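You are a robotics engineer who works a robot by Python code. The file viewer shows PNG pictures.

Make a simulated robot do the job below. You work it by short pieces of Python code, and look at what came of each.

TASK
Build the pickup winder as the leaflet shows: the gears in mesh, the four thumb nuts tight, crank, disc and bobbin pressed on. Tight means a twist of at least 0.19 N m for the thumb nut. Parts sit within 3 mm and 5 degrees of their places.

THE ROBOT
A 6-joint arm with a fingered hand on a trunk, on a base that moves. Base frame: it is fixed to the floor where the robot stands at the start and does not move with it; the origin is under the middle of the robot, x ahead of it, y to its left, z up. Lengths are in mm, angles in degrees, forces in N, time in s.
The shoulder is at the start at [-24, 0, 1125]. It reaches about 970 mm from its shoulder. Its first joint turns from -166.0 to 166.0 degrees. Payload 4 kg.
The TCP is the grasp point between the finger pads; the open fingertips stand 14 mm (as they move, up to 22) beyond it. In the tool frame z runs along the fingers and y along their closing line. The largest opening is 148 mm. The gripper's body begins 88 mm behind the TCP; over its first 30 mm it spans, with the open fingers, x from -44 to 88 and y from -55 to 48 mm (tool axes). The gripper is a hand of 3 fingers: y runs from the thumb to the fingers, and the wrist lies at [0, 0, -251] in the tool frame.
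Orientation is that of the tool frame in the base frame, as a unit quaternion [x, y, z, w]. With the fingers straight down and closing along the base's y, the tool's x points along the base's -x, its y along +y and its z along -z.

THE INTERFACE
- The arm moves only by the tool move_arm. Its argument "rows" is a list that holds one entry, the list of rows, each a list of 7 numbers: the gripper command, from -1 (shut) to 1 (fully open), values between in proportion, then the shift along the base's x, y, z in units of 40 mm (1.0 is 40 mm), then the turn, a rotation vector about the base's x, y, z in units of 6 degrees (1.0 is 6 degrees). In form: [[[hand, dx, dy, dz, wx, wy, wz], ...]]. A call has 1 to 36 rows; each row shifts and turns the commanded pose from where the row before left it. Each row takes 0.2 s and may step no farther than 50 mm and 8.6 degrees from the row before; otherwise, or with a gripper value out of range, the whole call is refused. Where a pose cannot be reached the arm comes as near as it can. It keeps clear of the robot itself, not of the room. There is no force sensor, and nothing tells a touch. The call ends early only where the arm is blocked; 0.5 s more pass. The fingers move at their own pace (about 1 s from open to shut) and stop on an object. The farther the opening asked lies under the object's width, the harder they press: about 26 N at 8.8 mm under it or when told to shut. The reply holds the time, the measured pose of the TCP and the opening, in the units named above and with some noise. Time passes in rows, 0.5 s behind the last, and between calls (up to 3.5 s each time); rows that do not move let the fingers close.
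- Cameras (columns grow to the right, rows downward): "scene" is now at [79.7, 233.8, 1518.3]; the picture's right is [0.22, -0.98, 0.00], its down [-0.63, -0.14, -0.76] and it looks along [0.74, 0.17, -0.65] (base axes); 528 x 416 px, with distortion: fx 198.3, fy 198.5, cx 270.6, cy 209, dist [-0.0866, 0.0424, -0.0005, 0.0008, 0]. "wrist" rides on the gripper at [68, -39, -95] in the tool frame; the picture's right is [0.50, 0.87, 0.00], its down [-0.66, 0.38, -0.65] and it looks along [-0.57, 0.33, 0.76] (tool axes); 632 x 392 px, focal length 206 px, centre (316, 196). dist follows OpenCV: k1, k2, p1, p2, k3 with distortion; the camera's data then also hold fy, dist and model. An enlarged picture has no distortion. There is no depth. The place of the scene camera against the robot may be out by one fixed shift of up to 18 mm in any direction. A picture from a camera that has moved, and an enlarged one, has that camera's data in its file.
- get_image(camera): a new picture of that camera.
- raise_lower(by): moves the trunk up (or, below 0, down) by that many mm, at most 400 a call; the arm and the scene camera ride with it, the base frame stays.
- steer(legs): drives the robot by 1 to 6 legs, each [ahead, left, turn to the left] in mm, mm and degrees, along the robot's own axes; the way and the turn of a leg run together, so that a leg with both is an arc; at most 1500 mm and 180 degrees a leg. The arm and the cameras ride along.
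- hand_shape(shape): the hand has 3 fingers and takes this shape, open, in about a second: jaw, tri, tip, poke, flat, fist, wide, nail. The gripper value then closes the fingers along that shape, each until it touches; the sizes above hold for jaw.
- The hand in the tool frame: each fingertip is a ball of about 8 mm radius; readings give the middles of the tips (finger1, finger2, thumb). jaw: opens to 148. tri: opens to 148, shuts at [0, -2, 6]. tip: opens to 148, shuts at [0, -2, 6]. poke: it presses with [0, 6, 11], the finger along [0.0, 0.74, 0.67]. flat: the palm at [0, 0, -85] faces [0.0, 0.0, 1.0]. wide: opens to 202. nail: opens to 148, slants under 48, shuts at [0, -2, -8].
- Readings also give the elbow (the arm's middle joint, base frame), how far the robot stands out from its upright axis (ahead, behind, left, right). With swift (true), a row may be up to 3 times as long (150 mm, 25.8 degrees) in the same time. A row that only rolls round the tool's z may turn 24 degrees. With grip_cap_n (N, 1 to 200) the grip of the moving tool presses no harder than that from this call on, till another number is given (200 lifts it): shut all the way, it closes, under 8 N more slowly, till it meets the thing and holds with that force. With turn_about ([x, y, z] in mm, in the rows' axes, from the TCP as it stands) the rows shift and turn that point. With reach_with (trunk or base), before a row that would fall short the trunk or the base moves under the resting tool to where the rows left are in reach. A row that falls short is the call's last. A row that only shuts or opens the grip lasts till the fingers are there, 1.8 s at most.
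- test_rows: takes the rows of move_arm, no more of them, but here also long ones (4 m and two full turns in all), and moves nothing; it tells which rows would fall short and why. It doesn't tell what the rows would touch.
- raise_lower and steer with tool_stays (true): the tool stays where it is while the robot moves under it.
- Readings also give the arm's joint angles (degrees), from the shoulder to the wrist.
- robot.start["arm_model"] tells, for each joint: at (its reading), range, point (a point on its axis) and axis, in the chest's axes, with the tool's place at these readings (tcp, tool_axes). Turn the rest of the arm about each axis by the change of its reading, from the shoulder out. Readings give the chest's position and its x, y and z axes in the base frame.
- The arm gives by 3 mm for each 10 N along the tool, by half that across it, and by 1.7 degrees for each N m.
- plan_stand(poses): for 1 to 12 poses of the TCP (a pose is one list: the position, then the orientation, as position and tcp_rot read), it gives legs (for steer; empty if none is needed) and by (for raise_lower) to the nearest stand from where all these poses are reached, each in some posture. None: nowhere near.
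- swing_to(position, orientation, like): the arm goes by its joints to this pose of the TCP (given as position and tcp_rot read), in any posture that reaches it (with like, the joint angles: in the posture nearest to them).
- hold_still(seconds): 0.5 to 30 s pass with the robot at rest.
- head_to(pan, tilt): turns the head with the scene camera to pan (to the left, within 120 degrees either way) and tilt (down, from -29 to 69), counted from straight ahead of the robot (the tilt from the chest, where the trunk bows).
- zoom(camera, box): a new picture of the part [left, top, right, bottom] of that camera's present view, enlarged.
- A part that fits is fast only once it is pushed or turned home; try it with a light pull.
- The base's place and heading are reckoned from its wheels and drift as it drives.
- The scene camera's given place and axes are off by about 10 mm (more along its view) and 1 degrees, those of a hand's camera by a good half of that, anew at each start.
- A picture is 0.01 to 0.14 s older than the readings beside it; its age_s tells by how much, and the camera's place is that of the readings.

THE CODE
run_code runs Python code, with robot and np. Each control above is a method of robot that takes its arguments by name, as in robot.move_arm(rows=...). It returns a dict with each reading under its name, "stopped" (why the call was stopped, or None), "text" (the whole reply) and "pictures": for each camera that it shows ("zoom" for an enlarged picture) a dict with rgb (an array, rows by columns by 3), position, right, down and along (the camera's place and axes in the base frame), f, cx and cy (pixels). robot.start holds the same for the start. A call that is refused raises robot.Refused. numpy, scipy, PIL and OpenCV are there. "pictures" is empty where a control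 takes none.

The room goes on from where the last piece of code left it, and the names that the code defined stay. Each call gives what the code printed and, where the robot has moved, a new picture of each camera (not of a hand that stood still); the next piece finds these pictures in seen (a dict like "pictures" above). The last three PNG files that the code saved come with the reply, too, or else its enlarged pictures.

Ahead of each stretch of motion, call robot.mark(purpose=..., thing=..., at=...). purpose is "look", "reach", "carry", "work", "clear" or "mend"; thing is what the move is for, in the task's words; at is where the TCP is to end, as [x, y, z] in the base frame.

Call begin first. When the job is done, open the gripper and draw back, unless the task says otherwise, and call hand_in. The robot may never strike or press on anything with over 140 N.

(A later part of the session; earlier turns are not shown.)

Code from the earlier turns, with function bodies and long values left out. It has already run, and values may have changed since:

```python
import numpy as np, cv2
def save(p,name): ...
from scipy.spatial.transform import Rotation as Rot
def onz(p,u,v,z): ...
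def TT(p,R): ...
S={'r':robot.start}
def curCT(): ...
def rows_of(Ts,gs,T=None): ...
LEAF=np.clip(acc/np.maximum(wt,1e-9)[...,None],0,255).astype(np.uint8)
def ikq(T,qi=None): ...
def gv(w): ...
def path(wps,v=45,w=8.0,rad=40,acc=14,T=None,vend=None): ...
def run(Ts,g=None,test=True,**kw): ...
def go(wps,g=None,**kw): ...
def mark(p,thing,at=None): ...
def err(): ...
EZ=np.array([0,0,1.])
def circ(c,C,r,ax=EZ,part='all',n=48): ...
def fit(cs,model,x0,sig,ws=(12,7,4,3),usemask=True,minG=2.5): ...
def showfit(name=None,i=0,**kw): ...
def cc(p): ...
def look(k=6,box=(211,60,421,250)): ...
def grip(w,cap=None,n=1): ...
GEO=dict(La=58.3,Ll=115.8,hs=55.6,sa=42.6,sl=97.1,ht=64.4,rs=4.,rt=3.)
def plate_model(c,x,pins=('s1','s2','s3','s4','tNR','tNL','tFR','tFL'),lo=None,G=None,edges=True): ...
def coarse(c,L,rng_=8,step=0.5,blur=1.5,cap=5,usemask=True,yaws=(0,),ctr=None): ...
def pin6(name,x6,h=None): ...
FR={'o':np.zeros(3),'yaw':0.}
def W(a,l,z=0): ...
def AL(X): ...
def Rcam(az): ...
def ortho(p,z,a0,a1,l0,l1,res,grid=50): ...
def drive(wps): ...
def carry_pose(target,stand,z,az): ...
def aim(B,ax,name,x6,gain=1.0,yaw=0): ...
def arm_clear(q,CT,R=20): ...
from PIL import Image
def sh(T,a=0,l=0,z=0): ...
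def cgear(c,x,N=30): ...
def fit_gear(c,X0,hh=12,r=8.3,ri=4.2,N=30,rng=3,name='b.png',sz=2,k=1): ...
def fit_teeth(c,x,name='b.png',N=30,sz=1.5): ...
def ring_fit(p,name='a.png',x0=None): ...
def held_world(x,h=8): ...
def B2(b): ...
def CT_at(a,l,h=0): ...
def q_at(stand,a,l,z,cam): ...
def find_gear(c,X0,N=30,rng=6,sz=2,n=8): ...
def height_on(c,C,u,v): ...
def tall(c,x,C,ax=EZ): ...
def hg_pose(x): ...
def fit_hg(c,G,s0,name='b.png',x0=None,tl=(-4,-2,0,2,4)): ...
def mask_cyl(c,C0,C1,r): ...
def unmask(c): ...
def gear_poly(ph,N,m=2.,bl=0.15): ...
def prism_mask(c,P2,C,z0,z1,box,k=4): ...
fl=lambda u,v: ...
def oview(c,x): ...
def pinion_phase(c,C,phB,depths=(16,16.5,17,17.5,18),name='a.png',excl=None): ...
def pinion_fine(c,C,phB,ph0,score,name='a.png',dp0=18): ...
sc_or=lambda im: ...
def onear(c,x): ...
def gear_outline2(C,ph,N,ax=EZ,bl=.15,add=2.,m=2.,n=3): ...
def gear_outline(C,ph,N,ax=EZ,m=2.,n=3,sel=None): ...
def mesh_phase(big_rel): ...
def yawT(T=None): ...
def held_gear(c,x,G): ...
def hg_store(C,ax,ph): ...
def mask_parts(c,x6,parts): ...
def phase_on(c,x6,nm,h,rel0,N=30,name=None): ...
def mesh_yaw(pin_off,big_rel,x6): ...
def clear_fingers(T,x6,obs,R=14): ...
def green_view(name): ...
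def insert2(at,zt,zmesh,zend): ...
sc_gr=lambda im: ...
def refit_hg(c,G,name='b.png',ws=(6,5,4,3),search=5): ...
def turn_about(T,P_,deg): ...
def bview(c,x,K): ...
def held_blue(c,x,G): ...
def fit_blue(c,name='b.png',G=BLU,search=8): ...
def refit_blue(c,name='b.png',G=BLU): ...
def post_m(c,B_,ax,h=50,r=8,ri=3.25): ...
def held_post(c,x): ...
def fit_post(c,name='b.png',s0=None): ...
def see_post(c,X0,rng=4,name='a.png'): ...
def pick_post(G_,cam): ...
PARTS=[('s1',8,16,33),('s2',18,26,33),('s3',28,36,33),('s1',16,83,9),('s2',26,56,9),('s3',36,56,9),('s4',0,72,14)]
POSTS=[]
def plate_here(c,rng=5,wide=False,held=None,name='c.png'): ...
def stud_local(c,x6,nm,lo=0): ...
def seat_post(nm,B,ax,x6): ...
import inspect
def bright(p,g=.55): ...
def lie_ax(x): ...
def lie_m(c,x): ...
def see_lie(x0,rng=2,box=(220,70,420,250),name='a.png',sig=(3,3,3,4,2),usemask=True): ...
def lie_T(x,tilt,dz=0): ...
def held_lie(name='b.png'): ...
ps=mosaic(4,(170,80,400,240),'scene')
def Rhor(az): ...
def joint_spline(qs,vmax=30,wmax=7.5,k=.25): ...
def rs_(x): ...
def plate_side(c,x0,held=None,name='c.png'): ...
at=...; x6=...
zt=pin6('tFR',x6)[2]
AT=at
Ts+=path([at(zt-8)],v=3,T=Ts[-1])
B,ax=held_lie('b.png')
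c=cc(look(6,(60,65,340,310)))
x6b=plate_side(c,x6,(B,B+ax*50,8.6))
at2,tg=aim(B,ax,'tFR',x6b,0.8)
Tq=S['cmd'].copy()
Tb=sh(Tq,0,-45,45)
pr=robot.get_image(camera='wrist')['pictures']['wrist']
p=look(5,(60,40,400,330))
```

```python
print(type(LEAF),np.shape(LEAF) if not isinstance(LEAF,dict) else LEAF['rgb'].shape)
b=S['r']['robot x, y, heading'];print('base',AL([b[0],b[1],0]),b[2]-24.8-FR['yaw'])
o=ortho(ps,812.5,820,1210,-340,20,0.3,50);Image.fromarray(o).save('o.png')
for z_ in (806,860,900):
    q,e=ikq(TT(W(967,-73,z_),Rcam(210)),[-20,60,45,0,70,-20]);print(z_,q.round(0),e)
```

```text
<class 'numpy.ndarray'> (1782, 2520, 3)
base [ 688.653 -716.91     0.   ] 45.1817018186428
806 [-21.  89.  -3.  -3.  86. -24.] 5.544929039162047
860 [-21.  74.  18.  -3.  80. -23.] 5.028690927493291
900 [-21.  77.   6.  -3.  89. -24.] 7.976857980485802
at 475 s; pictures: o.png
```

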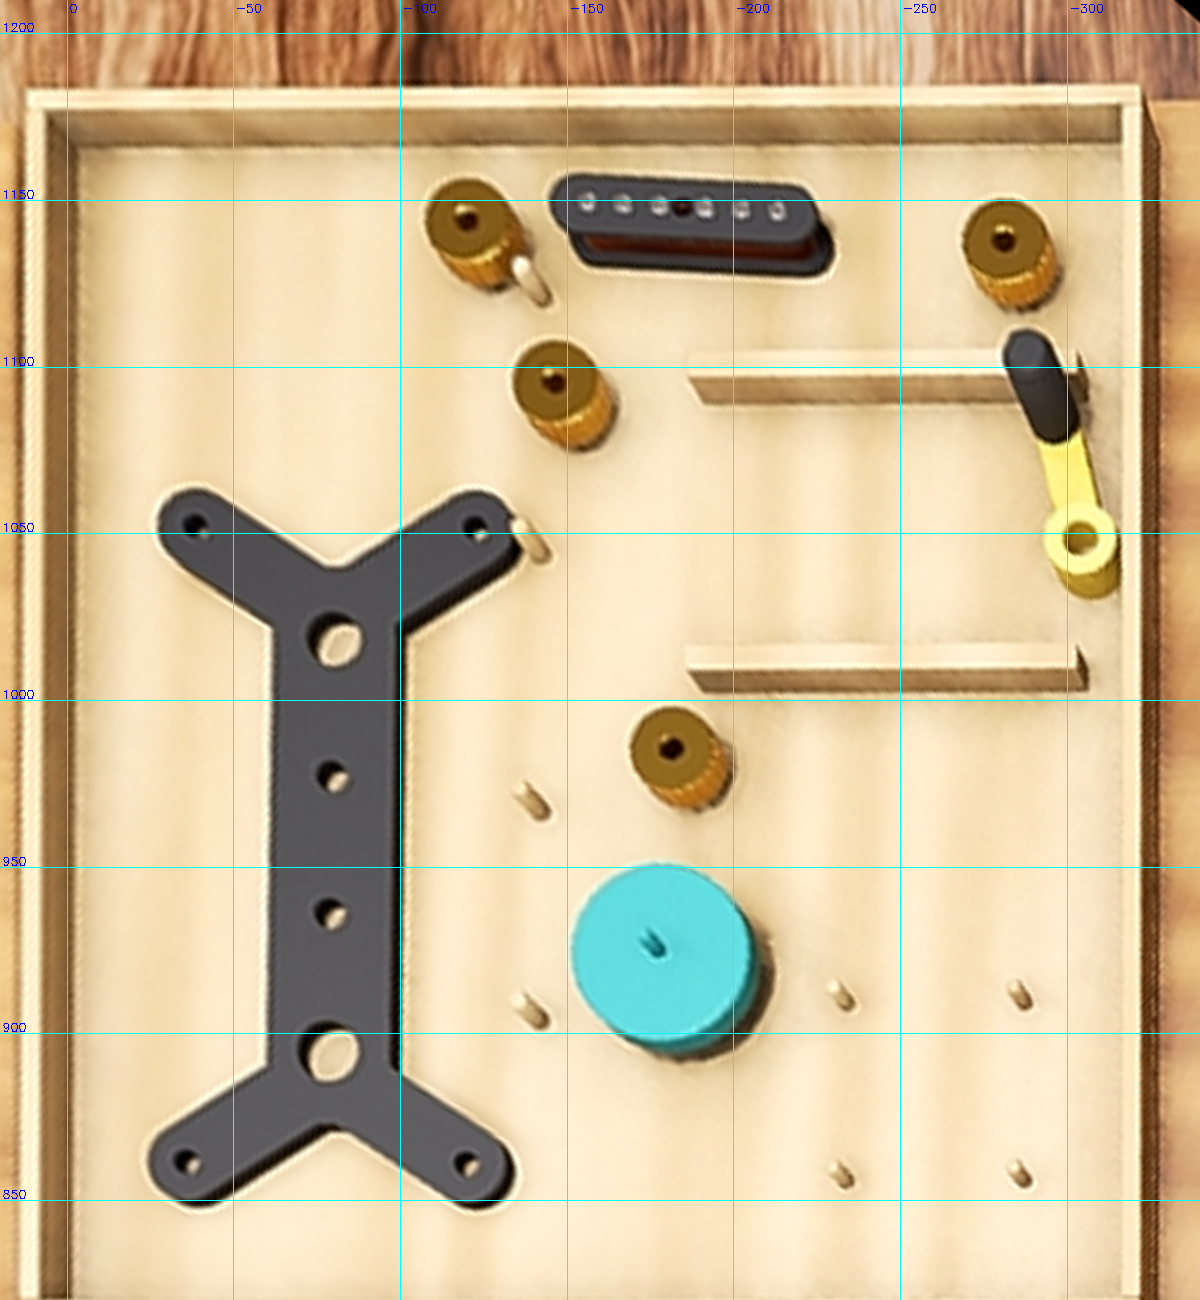

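View /workdir/runs/start0/leaf2.png

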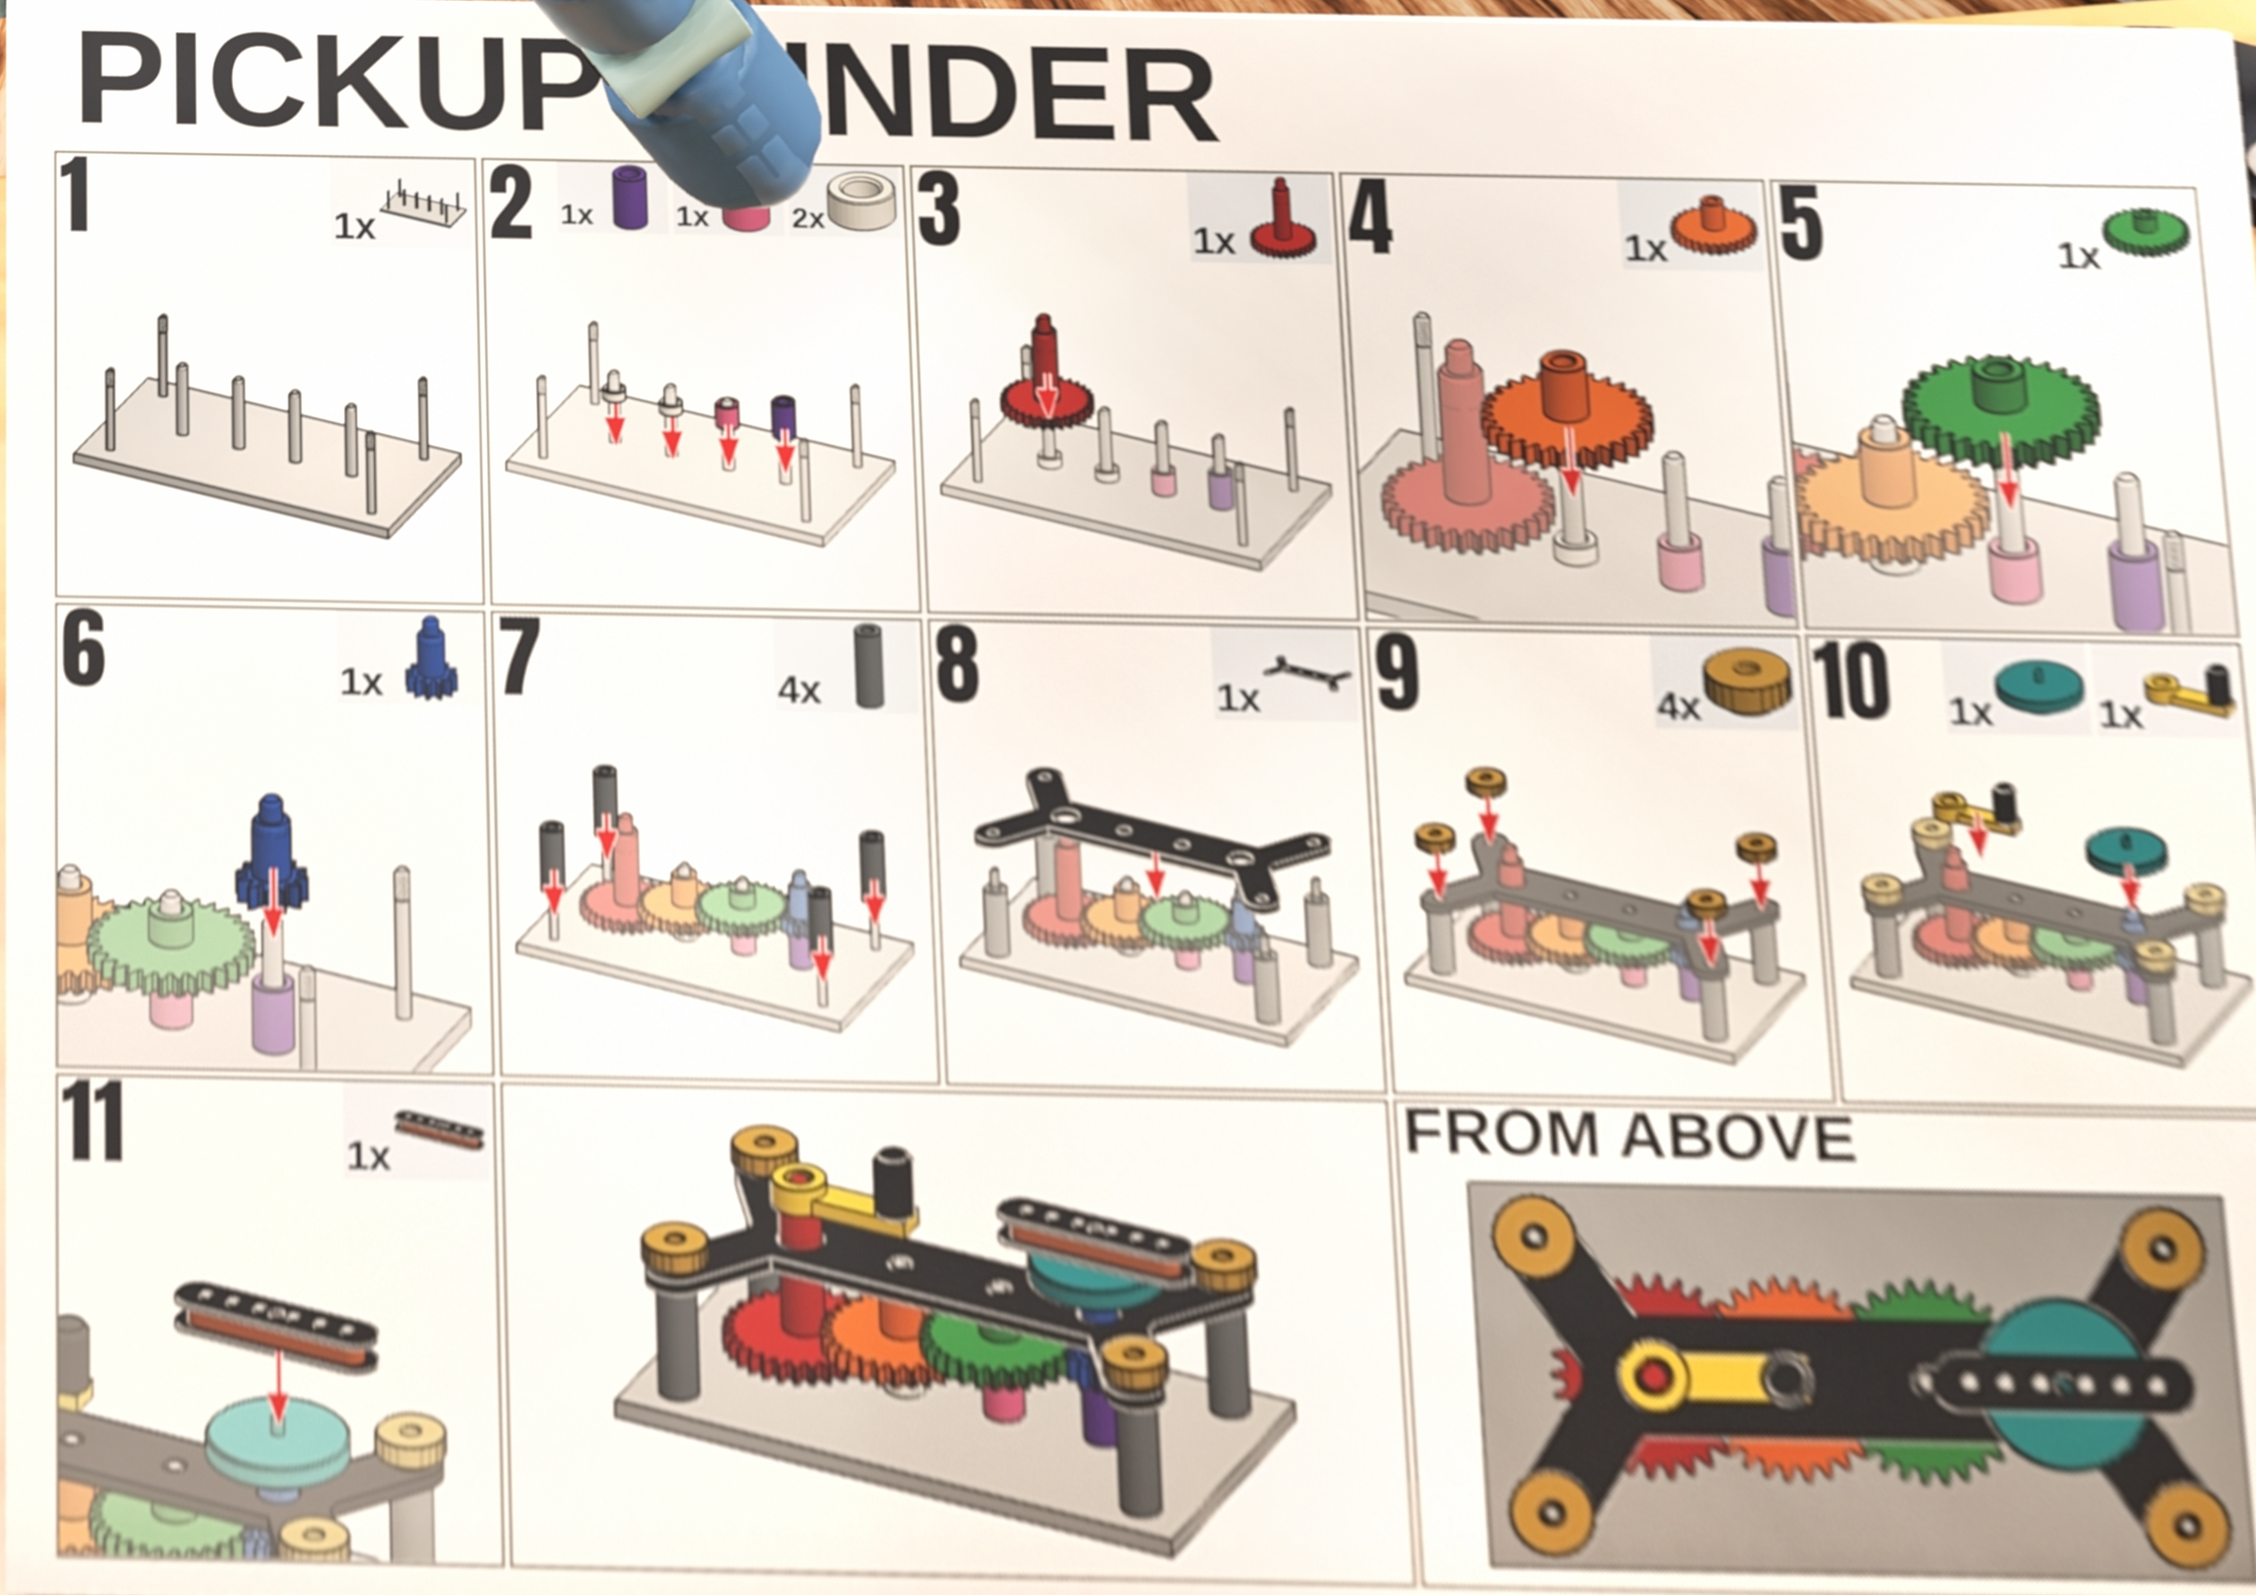

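```python
ST=(520,-570)
Tc_=carry_pose(W(967,-73),ST,935,210);qc,e=ikq(Tc_,[-45,50,55,-5,70,-40]);print(qc.round(0),e,AL(Tc_[:3,3]))
qm=np.array([-43.5,50,80,0,0,35.])
Ts,Q=joint_spline([qm,qc],vmax=42,wmax=8,k=.2);Ts[-1]=Tc_
print(len(Ts));print(np.c_[Q,[AL(t[:3,3]) for t in Ts],[min(arm_clear(q,curCT(),36).values()) for q in Q]].round(0)[::2])
print(robot.test_rows(rows=[rows_of(Ts[:36],[gv(58)]*36,S['cmd'])])['text'])
```

```text
[-47.  57.  45.  -6.  72. -41.] 0.0006412087218230866 [651.181 -49.516 935.   ]
26
[[-44.  65.  77.   2. -55.  83. 681.  92. 922.  16.]
 [-44.  62.  78.   2. -49.  79. 681.  95. 933.  21.]
 [-44.  57.  79.   1. -38.  70. 681.  95. 946.  38.]
 [-44.  53.  80.   1. -25.  58. 679.  85. 945.  52.]
 [-44.  51.  80.   1. -13.  47. 676.  65. 929.  49.]
 [-44.  50.  80.   0.  -1.  36. 672.  37. 902.  44.]
 [-44.  50.  79.  -1.  10.  25. 667.   8. 878.  31.]
 [-44.  51.  75.  -1.  22.  13. 662. -10. 874.  35.]
 [-45.  51.  69.  -2.  34.   1. 658. -19. 883.  50.]
 [-45.  53.  62.  -3.  46. -12. 655. -25. 898.  69.]
 [-46.  54.  55.  -5.  58. -25. 653. -33. 917.  83.]
 [-47.  56.  48.  -6.  67. -35. 651. -42. 930.  94.]
 [-47.  57.  45.  -6.  72. -40. 651. -47. 936. 100.]]
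every row is in reach
fingertips at the last pose, as now bent (base frame): [[536.0, 207.0, 944.0], [547.0, 253.0, 944.0], [582.0, 221.0, 944.0]]
at 475 s; pictures: scene, wrist
```

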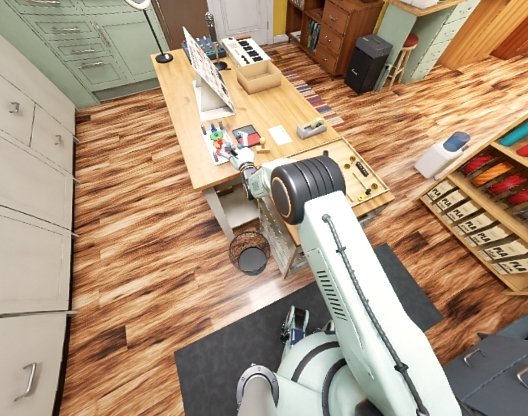

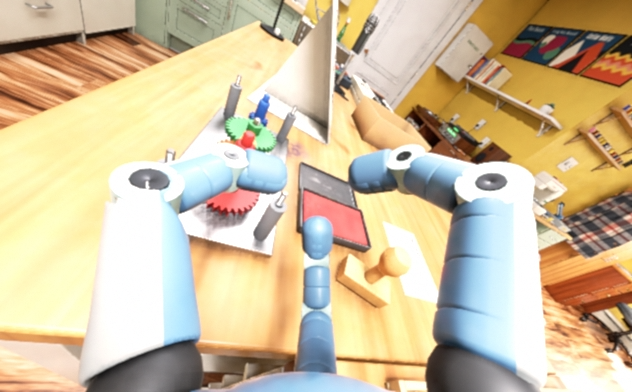

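```python
qm=np.array([-43.5,48,76,0,0,35.])
Ts,Q=joint_spline([qm,qc],vmax=42,wmax=8,k=.2);Ts[-1]=Tc_;print(min(AL(t[:3,3])[2] for t in Ts),min(min(arm_clear(q,curCT(),36).values()) for q in Q))
mark('reach','black bridge',W(967,-73,860))
r=run(Ts,gv(58));print(r['fingertips'],r['width'])
r=drive([ST]);err()
c=cc(look(4,(0,0,632,392)));save(c,'a.png')
```

```text
923.2703082722801 15
[[31.9, 17.9, -1.7], [-31.8, 18.6, -3.6], [-0.4, -37.5, -2.0]] 57.6
base [ 522.6 -574.7] 0.3 tcp [970.7 -70.7 935. ] t 482.6
cam-cmd [ 0.    0.   -0.66] [0.01 0.27 0.  ] read-cmd [ 0.1 -1.8  0.3] w 57.6 q [-47.2  58.   43.6  -5.9  73.1 -41.1] t 482.6
at 483 s; pictures: scene, wrist
```

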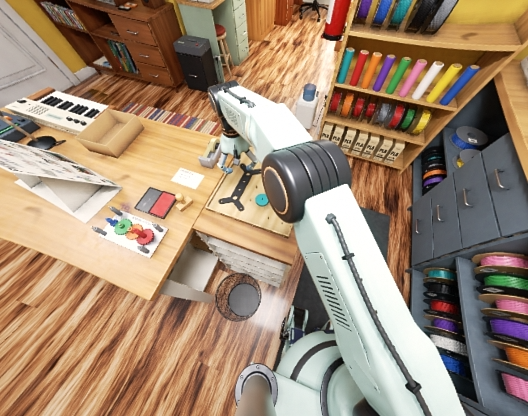

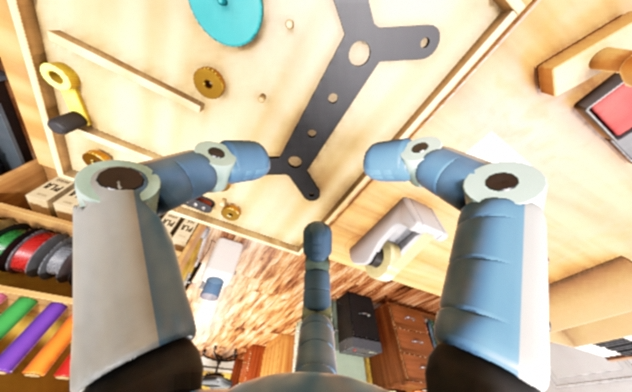

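```python
BG=dict(t=5.5,hw=18,aw=11,rb=9.25,rs=8.25,rm=4.6,rc=3.7)
def br_outline(G):
    P=[];N=[];tag=[]
    def add(p,n,t_):P.extend(p);N.extend(n);tag.extend([t_]*len(p))
    for u,r_,t_ in [(-63,G['rb'],'hb'),(-21,G['rm'],'hm'),(21,G['rm'],'hm'),(63,G['rs'],'hs')]+[(su*97.05,0,(su,sv)) for su in(-1,1) for sv in(-1,1)]:
        v=0
        if not isinstance(t_,str):v=t_[1]*42.6;r_=G['rc'];t_='hc'
        th=np.linspace(0,2*np.pi,36 if r_>6 else 20,endpoint=False);e=np.c_[np.cos(th),np.sin(th)];add(np.array([u,v])+r_*e,-e,t_)
    for sv in(-1,1):
        uu=np.linspace(-58,58,30);add(np.c_[uu,uu*0+sv*G['hw']],np.tile([0,sv],(30,1)),'bar')
        for su in(-1,1):
            A=np.array([su*63,0.]);C=np.array([su*97.05,sv*42.6]);d=(C-A)/np.linalg.norm(C-A);n=np.array([-d[1],d[0]])
            for k in(-1,1):
                s_=np.linspace(19,54,9);add(A+np.outer(s_,d)+k*n*G['aw'],np.tile(k*n,(9,1)),'arm')
            th=np.linspace(-1.4,1.4,12);e=np.outer(np.cos(th),d)+np.outer(np.sin(th),n);add(C+G['aw']*e,e,'arm')
    return np.array(P,float),np.array(N,float),np.array(tag)
def Tbr(x): return TT(np.array(x[:3]),Rot.from_euler('z',x[3],degrees=True).as_matrix()@Rot.from_rotvec(np.radians([x[4],x[5],0])).as_matrix())
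def br_m(c,x,G=None,sel=None):
    G=dict(BG) if G is None else G
    if len(x)>6:G=dict(zip(BG,x[6:]))
    P,N,tag=br_outline(G);T=Tbr(x);R=T[:3,:3];P3_=np.c_[P,np.zeros(len(P))]@R.T+T[:3,3];N3=np.c_[N,np.zeros(len(P))]@R.T
    if 'brvis' not in c:c['brvis']=((c['position']-P3_)*N3).sum(1)>0
    vis=c['brvis'];P3_=P3_-np.outer(vis*G['t'],R[:,2]);Tn=np.cross(R[:,2],N3)
    k=np.ones(len(P),bool) if sel is None else np.isin(tag,sel)
    return [(P3_[k],Tn[k])]
c=cc(look(6,(255,0,455,210)))
H1=onz(c,(359-255)*6,52*6,813);H4=onz(c,(294-255)*6,160*6,813);print(AL(H1),AL(H4),np.linalg.norm(H4-H1))
x0=np.r_[(H1+H4)/2,np.degrees(np.arctan2(*(H4-H1)[[1,0]])),0,0]
x=fit(c,br_m,x0,[3,3,2,1,.2,.2],ws=(14,9,6));c.pop('brvis')
x=fit(c,br_m,np.r_[x,list(BG.values())],[3,3,2,1,.3,.3,1,1,1,1,1,1,1],ws=(6,4,3));print(AL(x[:3]).round(1),x[3:6].round(2),x[3]-24.8-FR['yaw'],dict(zip(BG,x[6:].round(2))),S['q']);showfit('a.png',k=1)
```

```text
[906.129 -66.911 813.   ] [1031.843  -68.834  813.   ] 125.72775523365087
[970.  -66.3 814.7] [31.77  0.05 -0.53] -0.7485664798983755 {'t': np.float64(5.41), 'hw': np.float64(18.8), 'aw': np.float64(11.81), 'rb': np.float64(9.17), 'rs': np.float64(8.15), 'rm': np.float64(4.6), 'rc': np.float64(3.57)} n=252 in=0.92 med=0.11
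at 483 s; pictures: a.png
```

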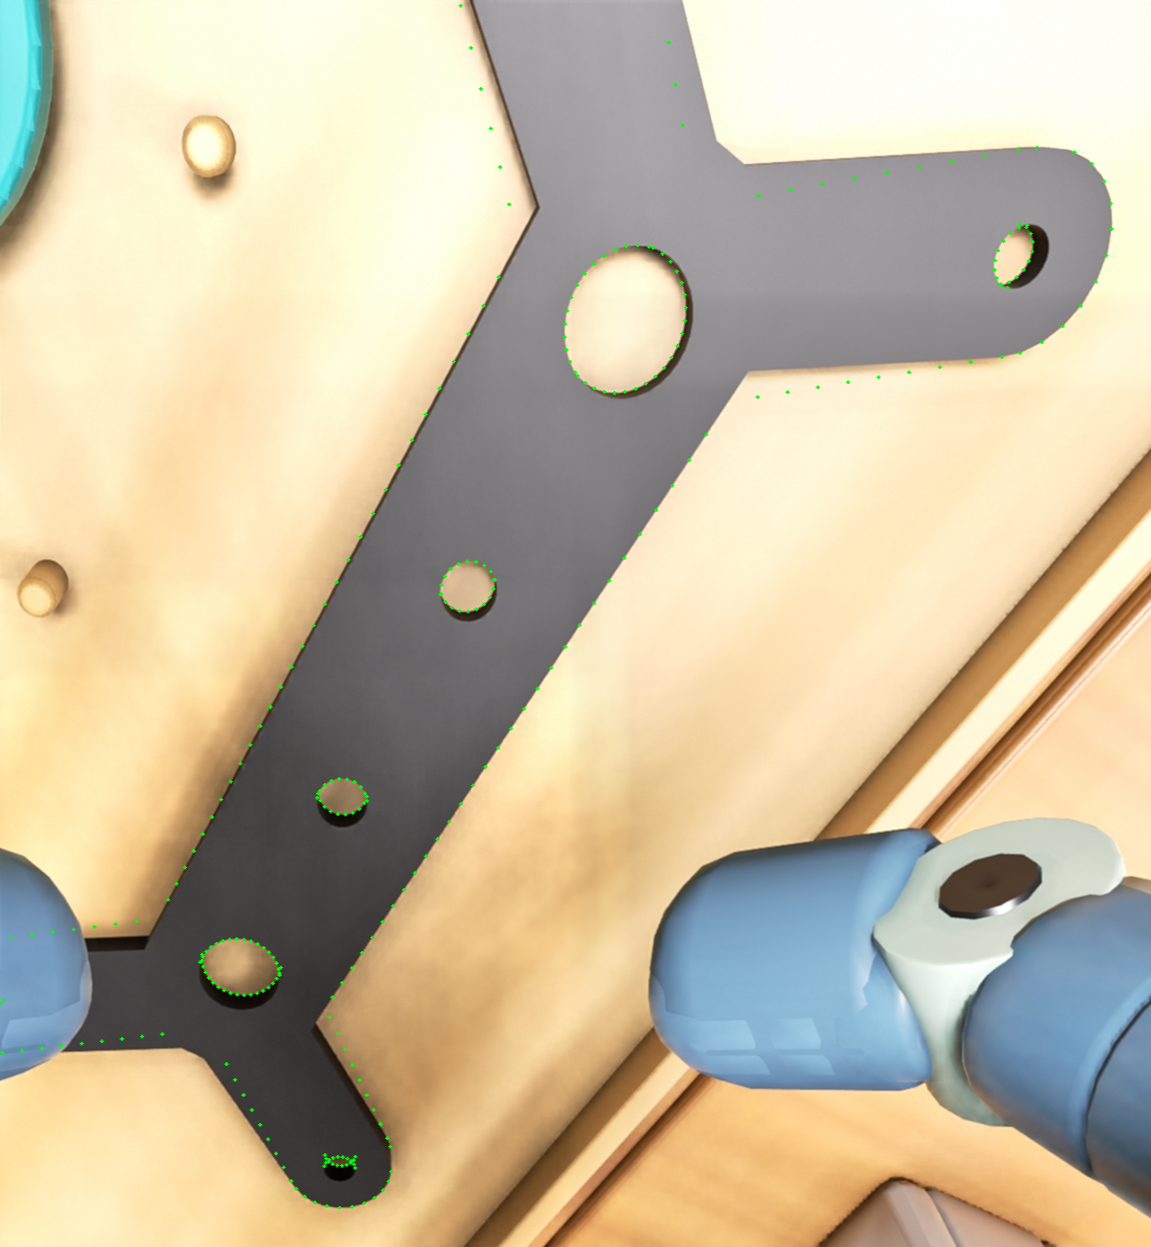

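```python
src=inspect.getsource(br_outline).replace("A=np.array([su*63,0.])","A=np.array([su*G['ua'],0.])").replace("np.linspace(19,54,9)","np.linspace(23,49,8)").replace("np.tile(k*n,(9,1))","np.tile(k*n,(8,1))");exec(src)
BG=dict(t=5.5,hw=18.8,aw=11.8,rb=9.17,rs=8.15,rm=4.6,rc=3.57,ua=68.5);c.pop('brvis')
x=fit(c,br_m,np.r_[x[:6],list(BG.values())],[3,3,2,1,.3,.3,1,1,1,1,1,1,1,3],ws=(14,8,5,4,3));print(AL(x[:3]).round(1),x[3:6].round(2),dict(zip(BG,x[6:].round(2).tolist())),S['q']);showfit('a.png',k=1)
BG=dict(zip(BG,x[6:].round(2).tolist()));XB=x[:6].copy()
Tb=Tbr(XB);zf=XB[2]-BG['t']
for uv in ((262,97),(290,25)):
    X=onz(c,(uv[0]-255)*6+3,uv[1]*6+8,zf+12);print('peg',(np.linalg.inv(Tb)@np.r_[X,1])[:3].round(1))
```

```text
[970.  -66.3 814.7] [31.76 -0.09 -0.56] {'t': 5.28, 'hw': 18.81, 'aw': 11.89, 'rb': 9.17, 'rs': 8.12, 'rm': 4.59, 'rc': 3.56, 'ua': 69.35} n=274 in=0.96 med=0.12
peg [ 11.8 -59.5   6.5]
peg [-49.8 -59.5   7.1]
at 483 s; pictures: a.png
```

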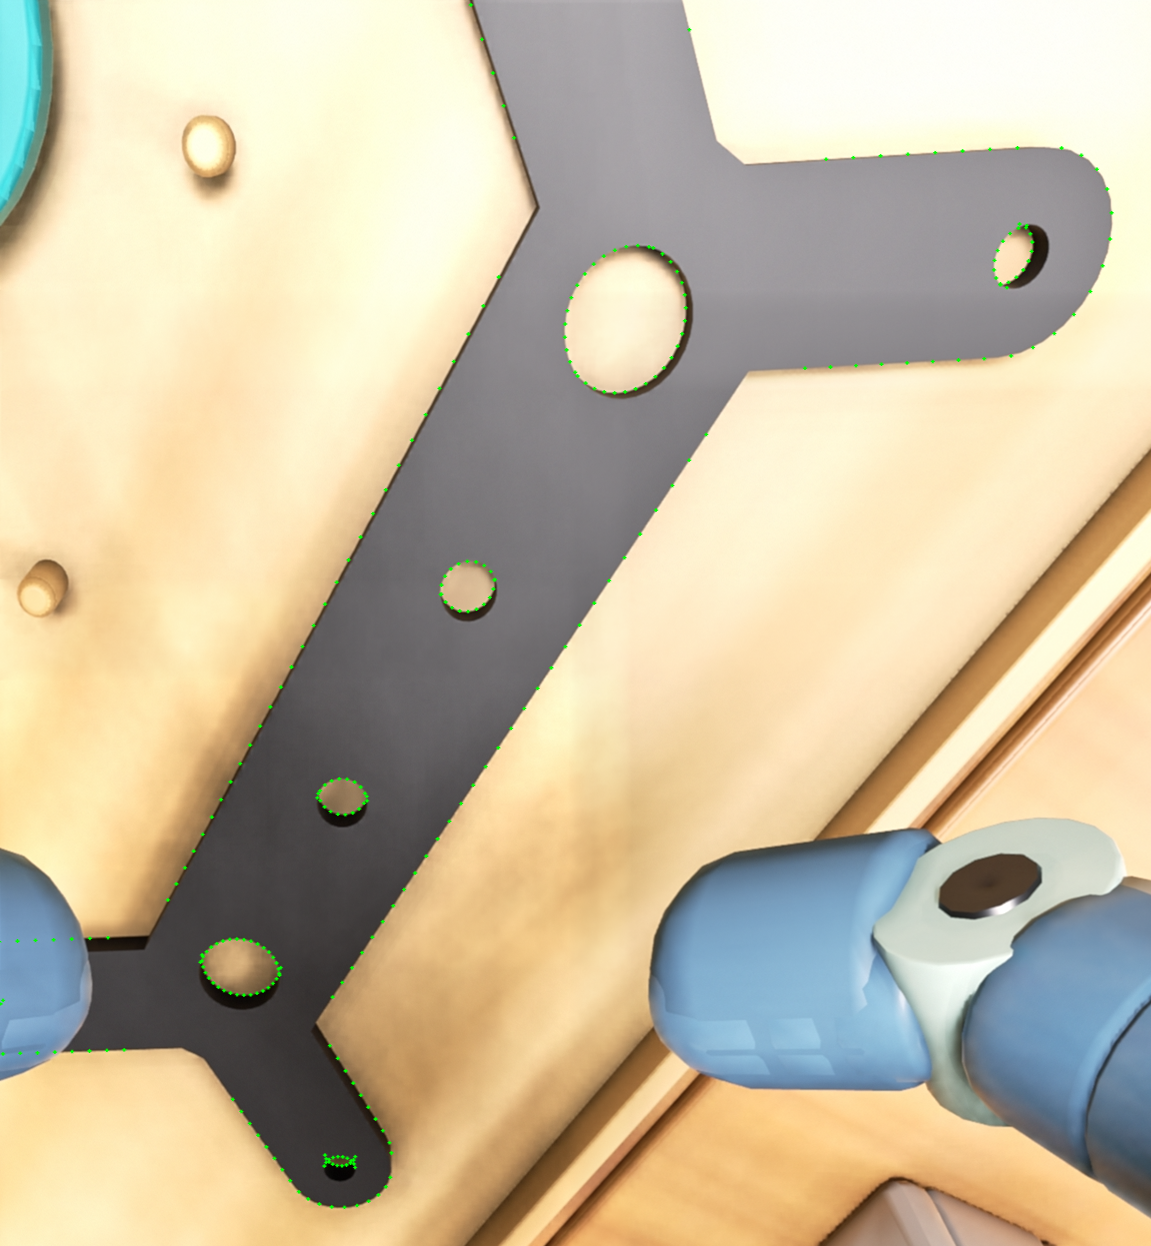

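```python
def see_br(x0,box=(190,0,520,300),name='a.png',ws=(14,9,6,4,3),sig=(3,3,3,1,1,1),rng=2.5,sel=None):
    c=cc(look(6,box));x0=np.array(x0,float)
    if rng:
        best=None
        for dz in (-2,0,2):
            xx=x0+[0,0,dz,0,0,0];s,d,yw=coarse(c,br_m(c,xx),rng,.3,blur=2.5,yaws=(-.8,-.4,0,.4,.8),ctr=xx[:3])
            if best is None or s>best[0]:best=(s,xx+np.r_[d,yw,0,0])
        x0=best[1]
    x=fit(c,lambda c,x:br_m(c,x,sel=sel),x0,sig,ws=ws);Tt=np.linalg.inv(S['cmd'])@Tbr(x)
    print('bridge',AL(x[:3]).round(2),x[3:].round(2),S['q'],'| in tool',Tt[:3,3].round(2),np.degrees((Rot.from_matrix(Tt[:3,:3])*Rot.from_euler('y',180,degrees=True).inv()).as_rotvec()).round(2))
    if name:showfit(name,k=1)
    S['brT']=Tt;return x,c
def br_grasp(x,h):
    Tb=Tbr(x);R=Tb[:3,:3]@np.diag([-1,1,-1.]);return TT((Tb@[-1,9.5,-BG['t']+h,1])[:3],R)
XB[4:]*=.5
Tg=br_grasp(XB,16);mark('reach','black bridge',br_grasp(XB,4)[:3,3])
r=go([sh(Tg,0,0,30),Tg],g=gv(62),v=30,rad=15);err();print(r['fingertips'])
XB,c=see_br(XB)
```

```text
cam-cmd [ 0.25 -0.76 -0.52] [-0.05  0.15 -0.26] read-cmd [-0.9 -2.2  0.2] w 60.4 q [-47.3  68.7  40.   -6.5  65.8 -39.1] t 484.3
[[34.0, 20.2, 0.1], [-34.2, 20.4, 0.2], [-0.7, -39.2, -0.5]]
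bridge [969.22 -66.58 813.79] [32.01 -0.1  -0.54] n=232 in=0.79 med=0.38 | in tool [-0.23 -9.76 11.58] [ 0.05 -0.26 -0.25]
at 484 s; pictures: scene, wrist, a.png
```

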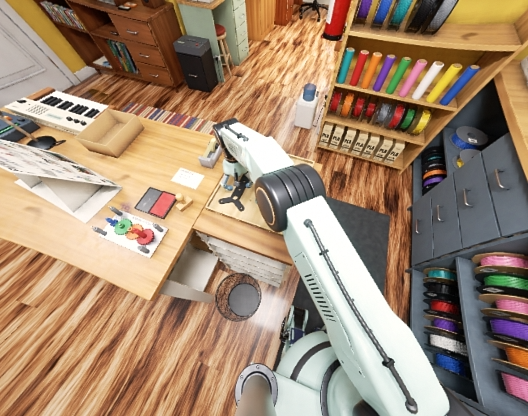

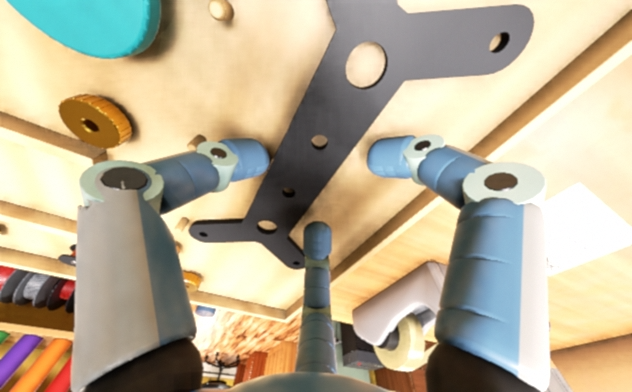

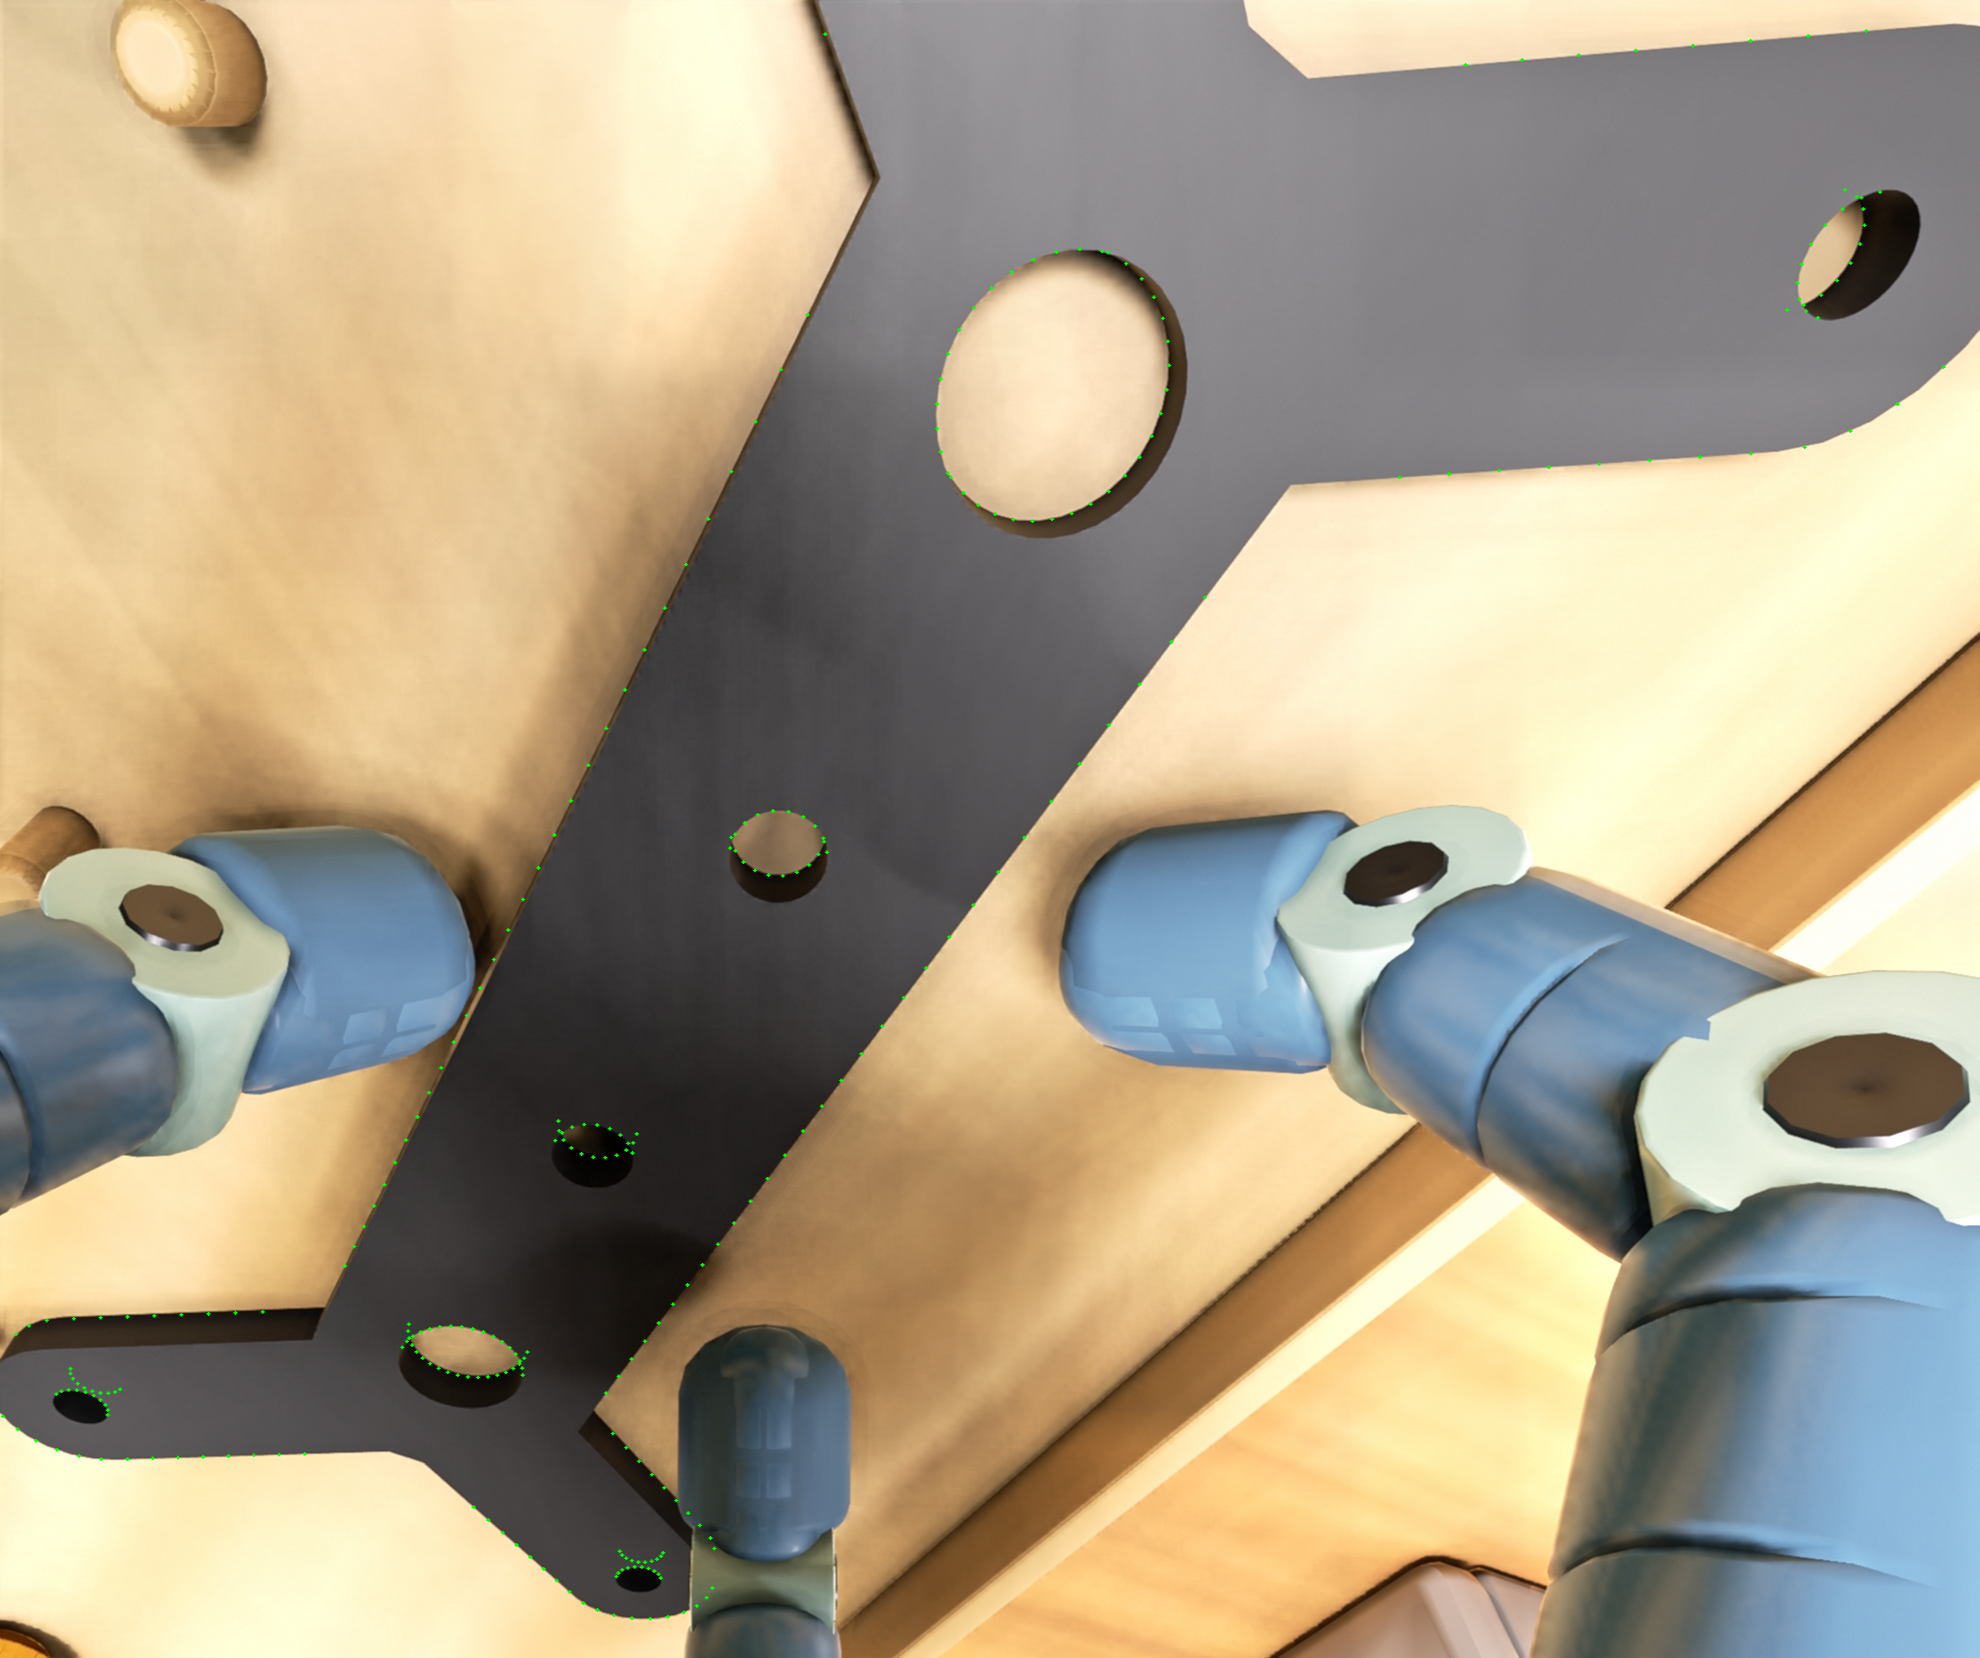

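```python
Tg=br_grasp(XB,3.2);Tg=Tg@TT(np.array([0,0.3,0]),np.eye(3))
r=go([Tg],g=gv(58.5),v=6,acc=3);err();print(r['fingertips'])
x1,c=see_br(XB,name=None)
r=grip(None,9);x2,c=see_br(x1,name=None)
mark('carry','black bridge')
r=run([sh(Tg,0,0,4),sh(Tg,0,0,10),sh(Tg,0,0,17)]);print(r['fingertips'],r['width'])
x3,c=see_br(x2+[0,0,15,0,0,0])
```

```text
cam-cmd [-0.31 -2.56  0.46] [-0.13  0.43  0.11] read-cmd [ 1.2 -3.1  2.1] w 58.4 q [-47.2  70.1  39.4  -6.6  65.1 -39.6] t 485.2
[[32.2, 19.1, -2.0], [-32.5, 19.1, -1.4], [-0.3, -37.1, -2.2]]
bridge [968.51 -65.93 812.8 ] [31.74 -0.05 -0.78] n=202 in=0.74 med=0.39 | in tool [-0.28 -9.15 -1.1 ] [-0.04 -0.23  0.26]
w 0.0 [[8.7, 4.3, -7.7], [-4.4, 3.8, -7.4], [0.0, -7.5, -6.9]] t 489.5
bridge [968.97 -63.32 813.5 ] [31.77 -0.12 -0.79] n=166 in=0.72 med=0.41 | in tool [-0.73 -6.54 -1.8 ] [ 0.02 -0.25  0.24]
[[7.1, 3.1, -8.0], [-4.0, 2.8, -7.7], [-0.1, -7.4, -7.6]] 0.0
bridge [969.72 -63.71 822.  ] [31.48  0.17 -2.01] n=91 in=0.64 med=0.67 | in tool [-1.4  -6.91  6.7 ] [-0.25 -1.47  0.53]
at 491 s; pictures: scene, wrist, a.png
```

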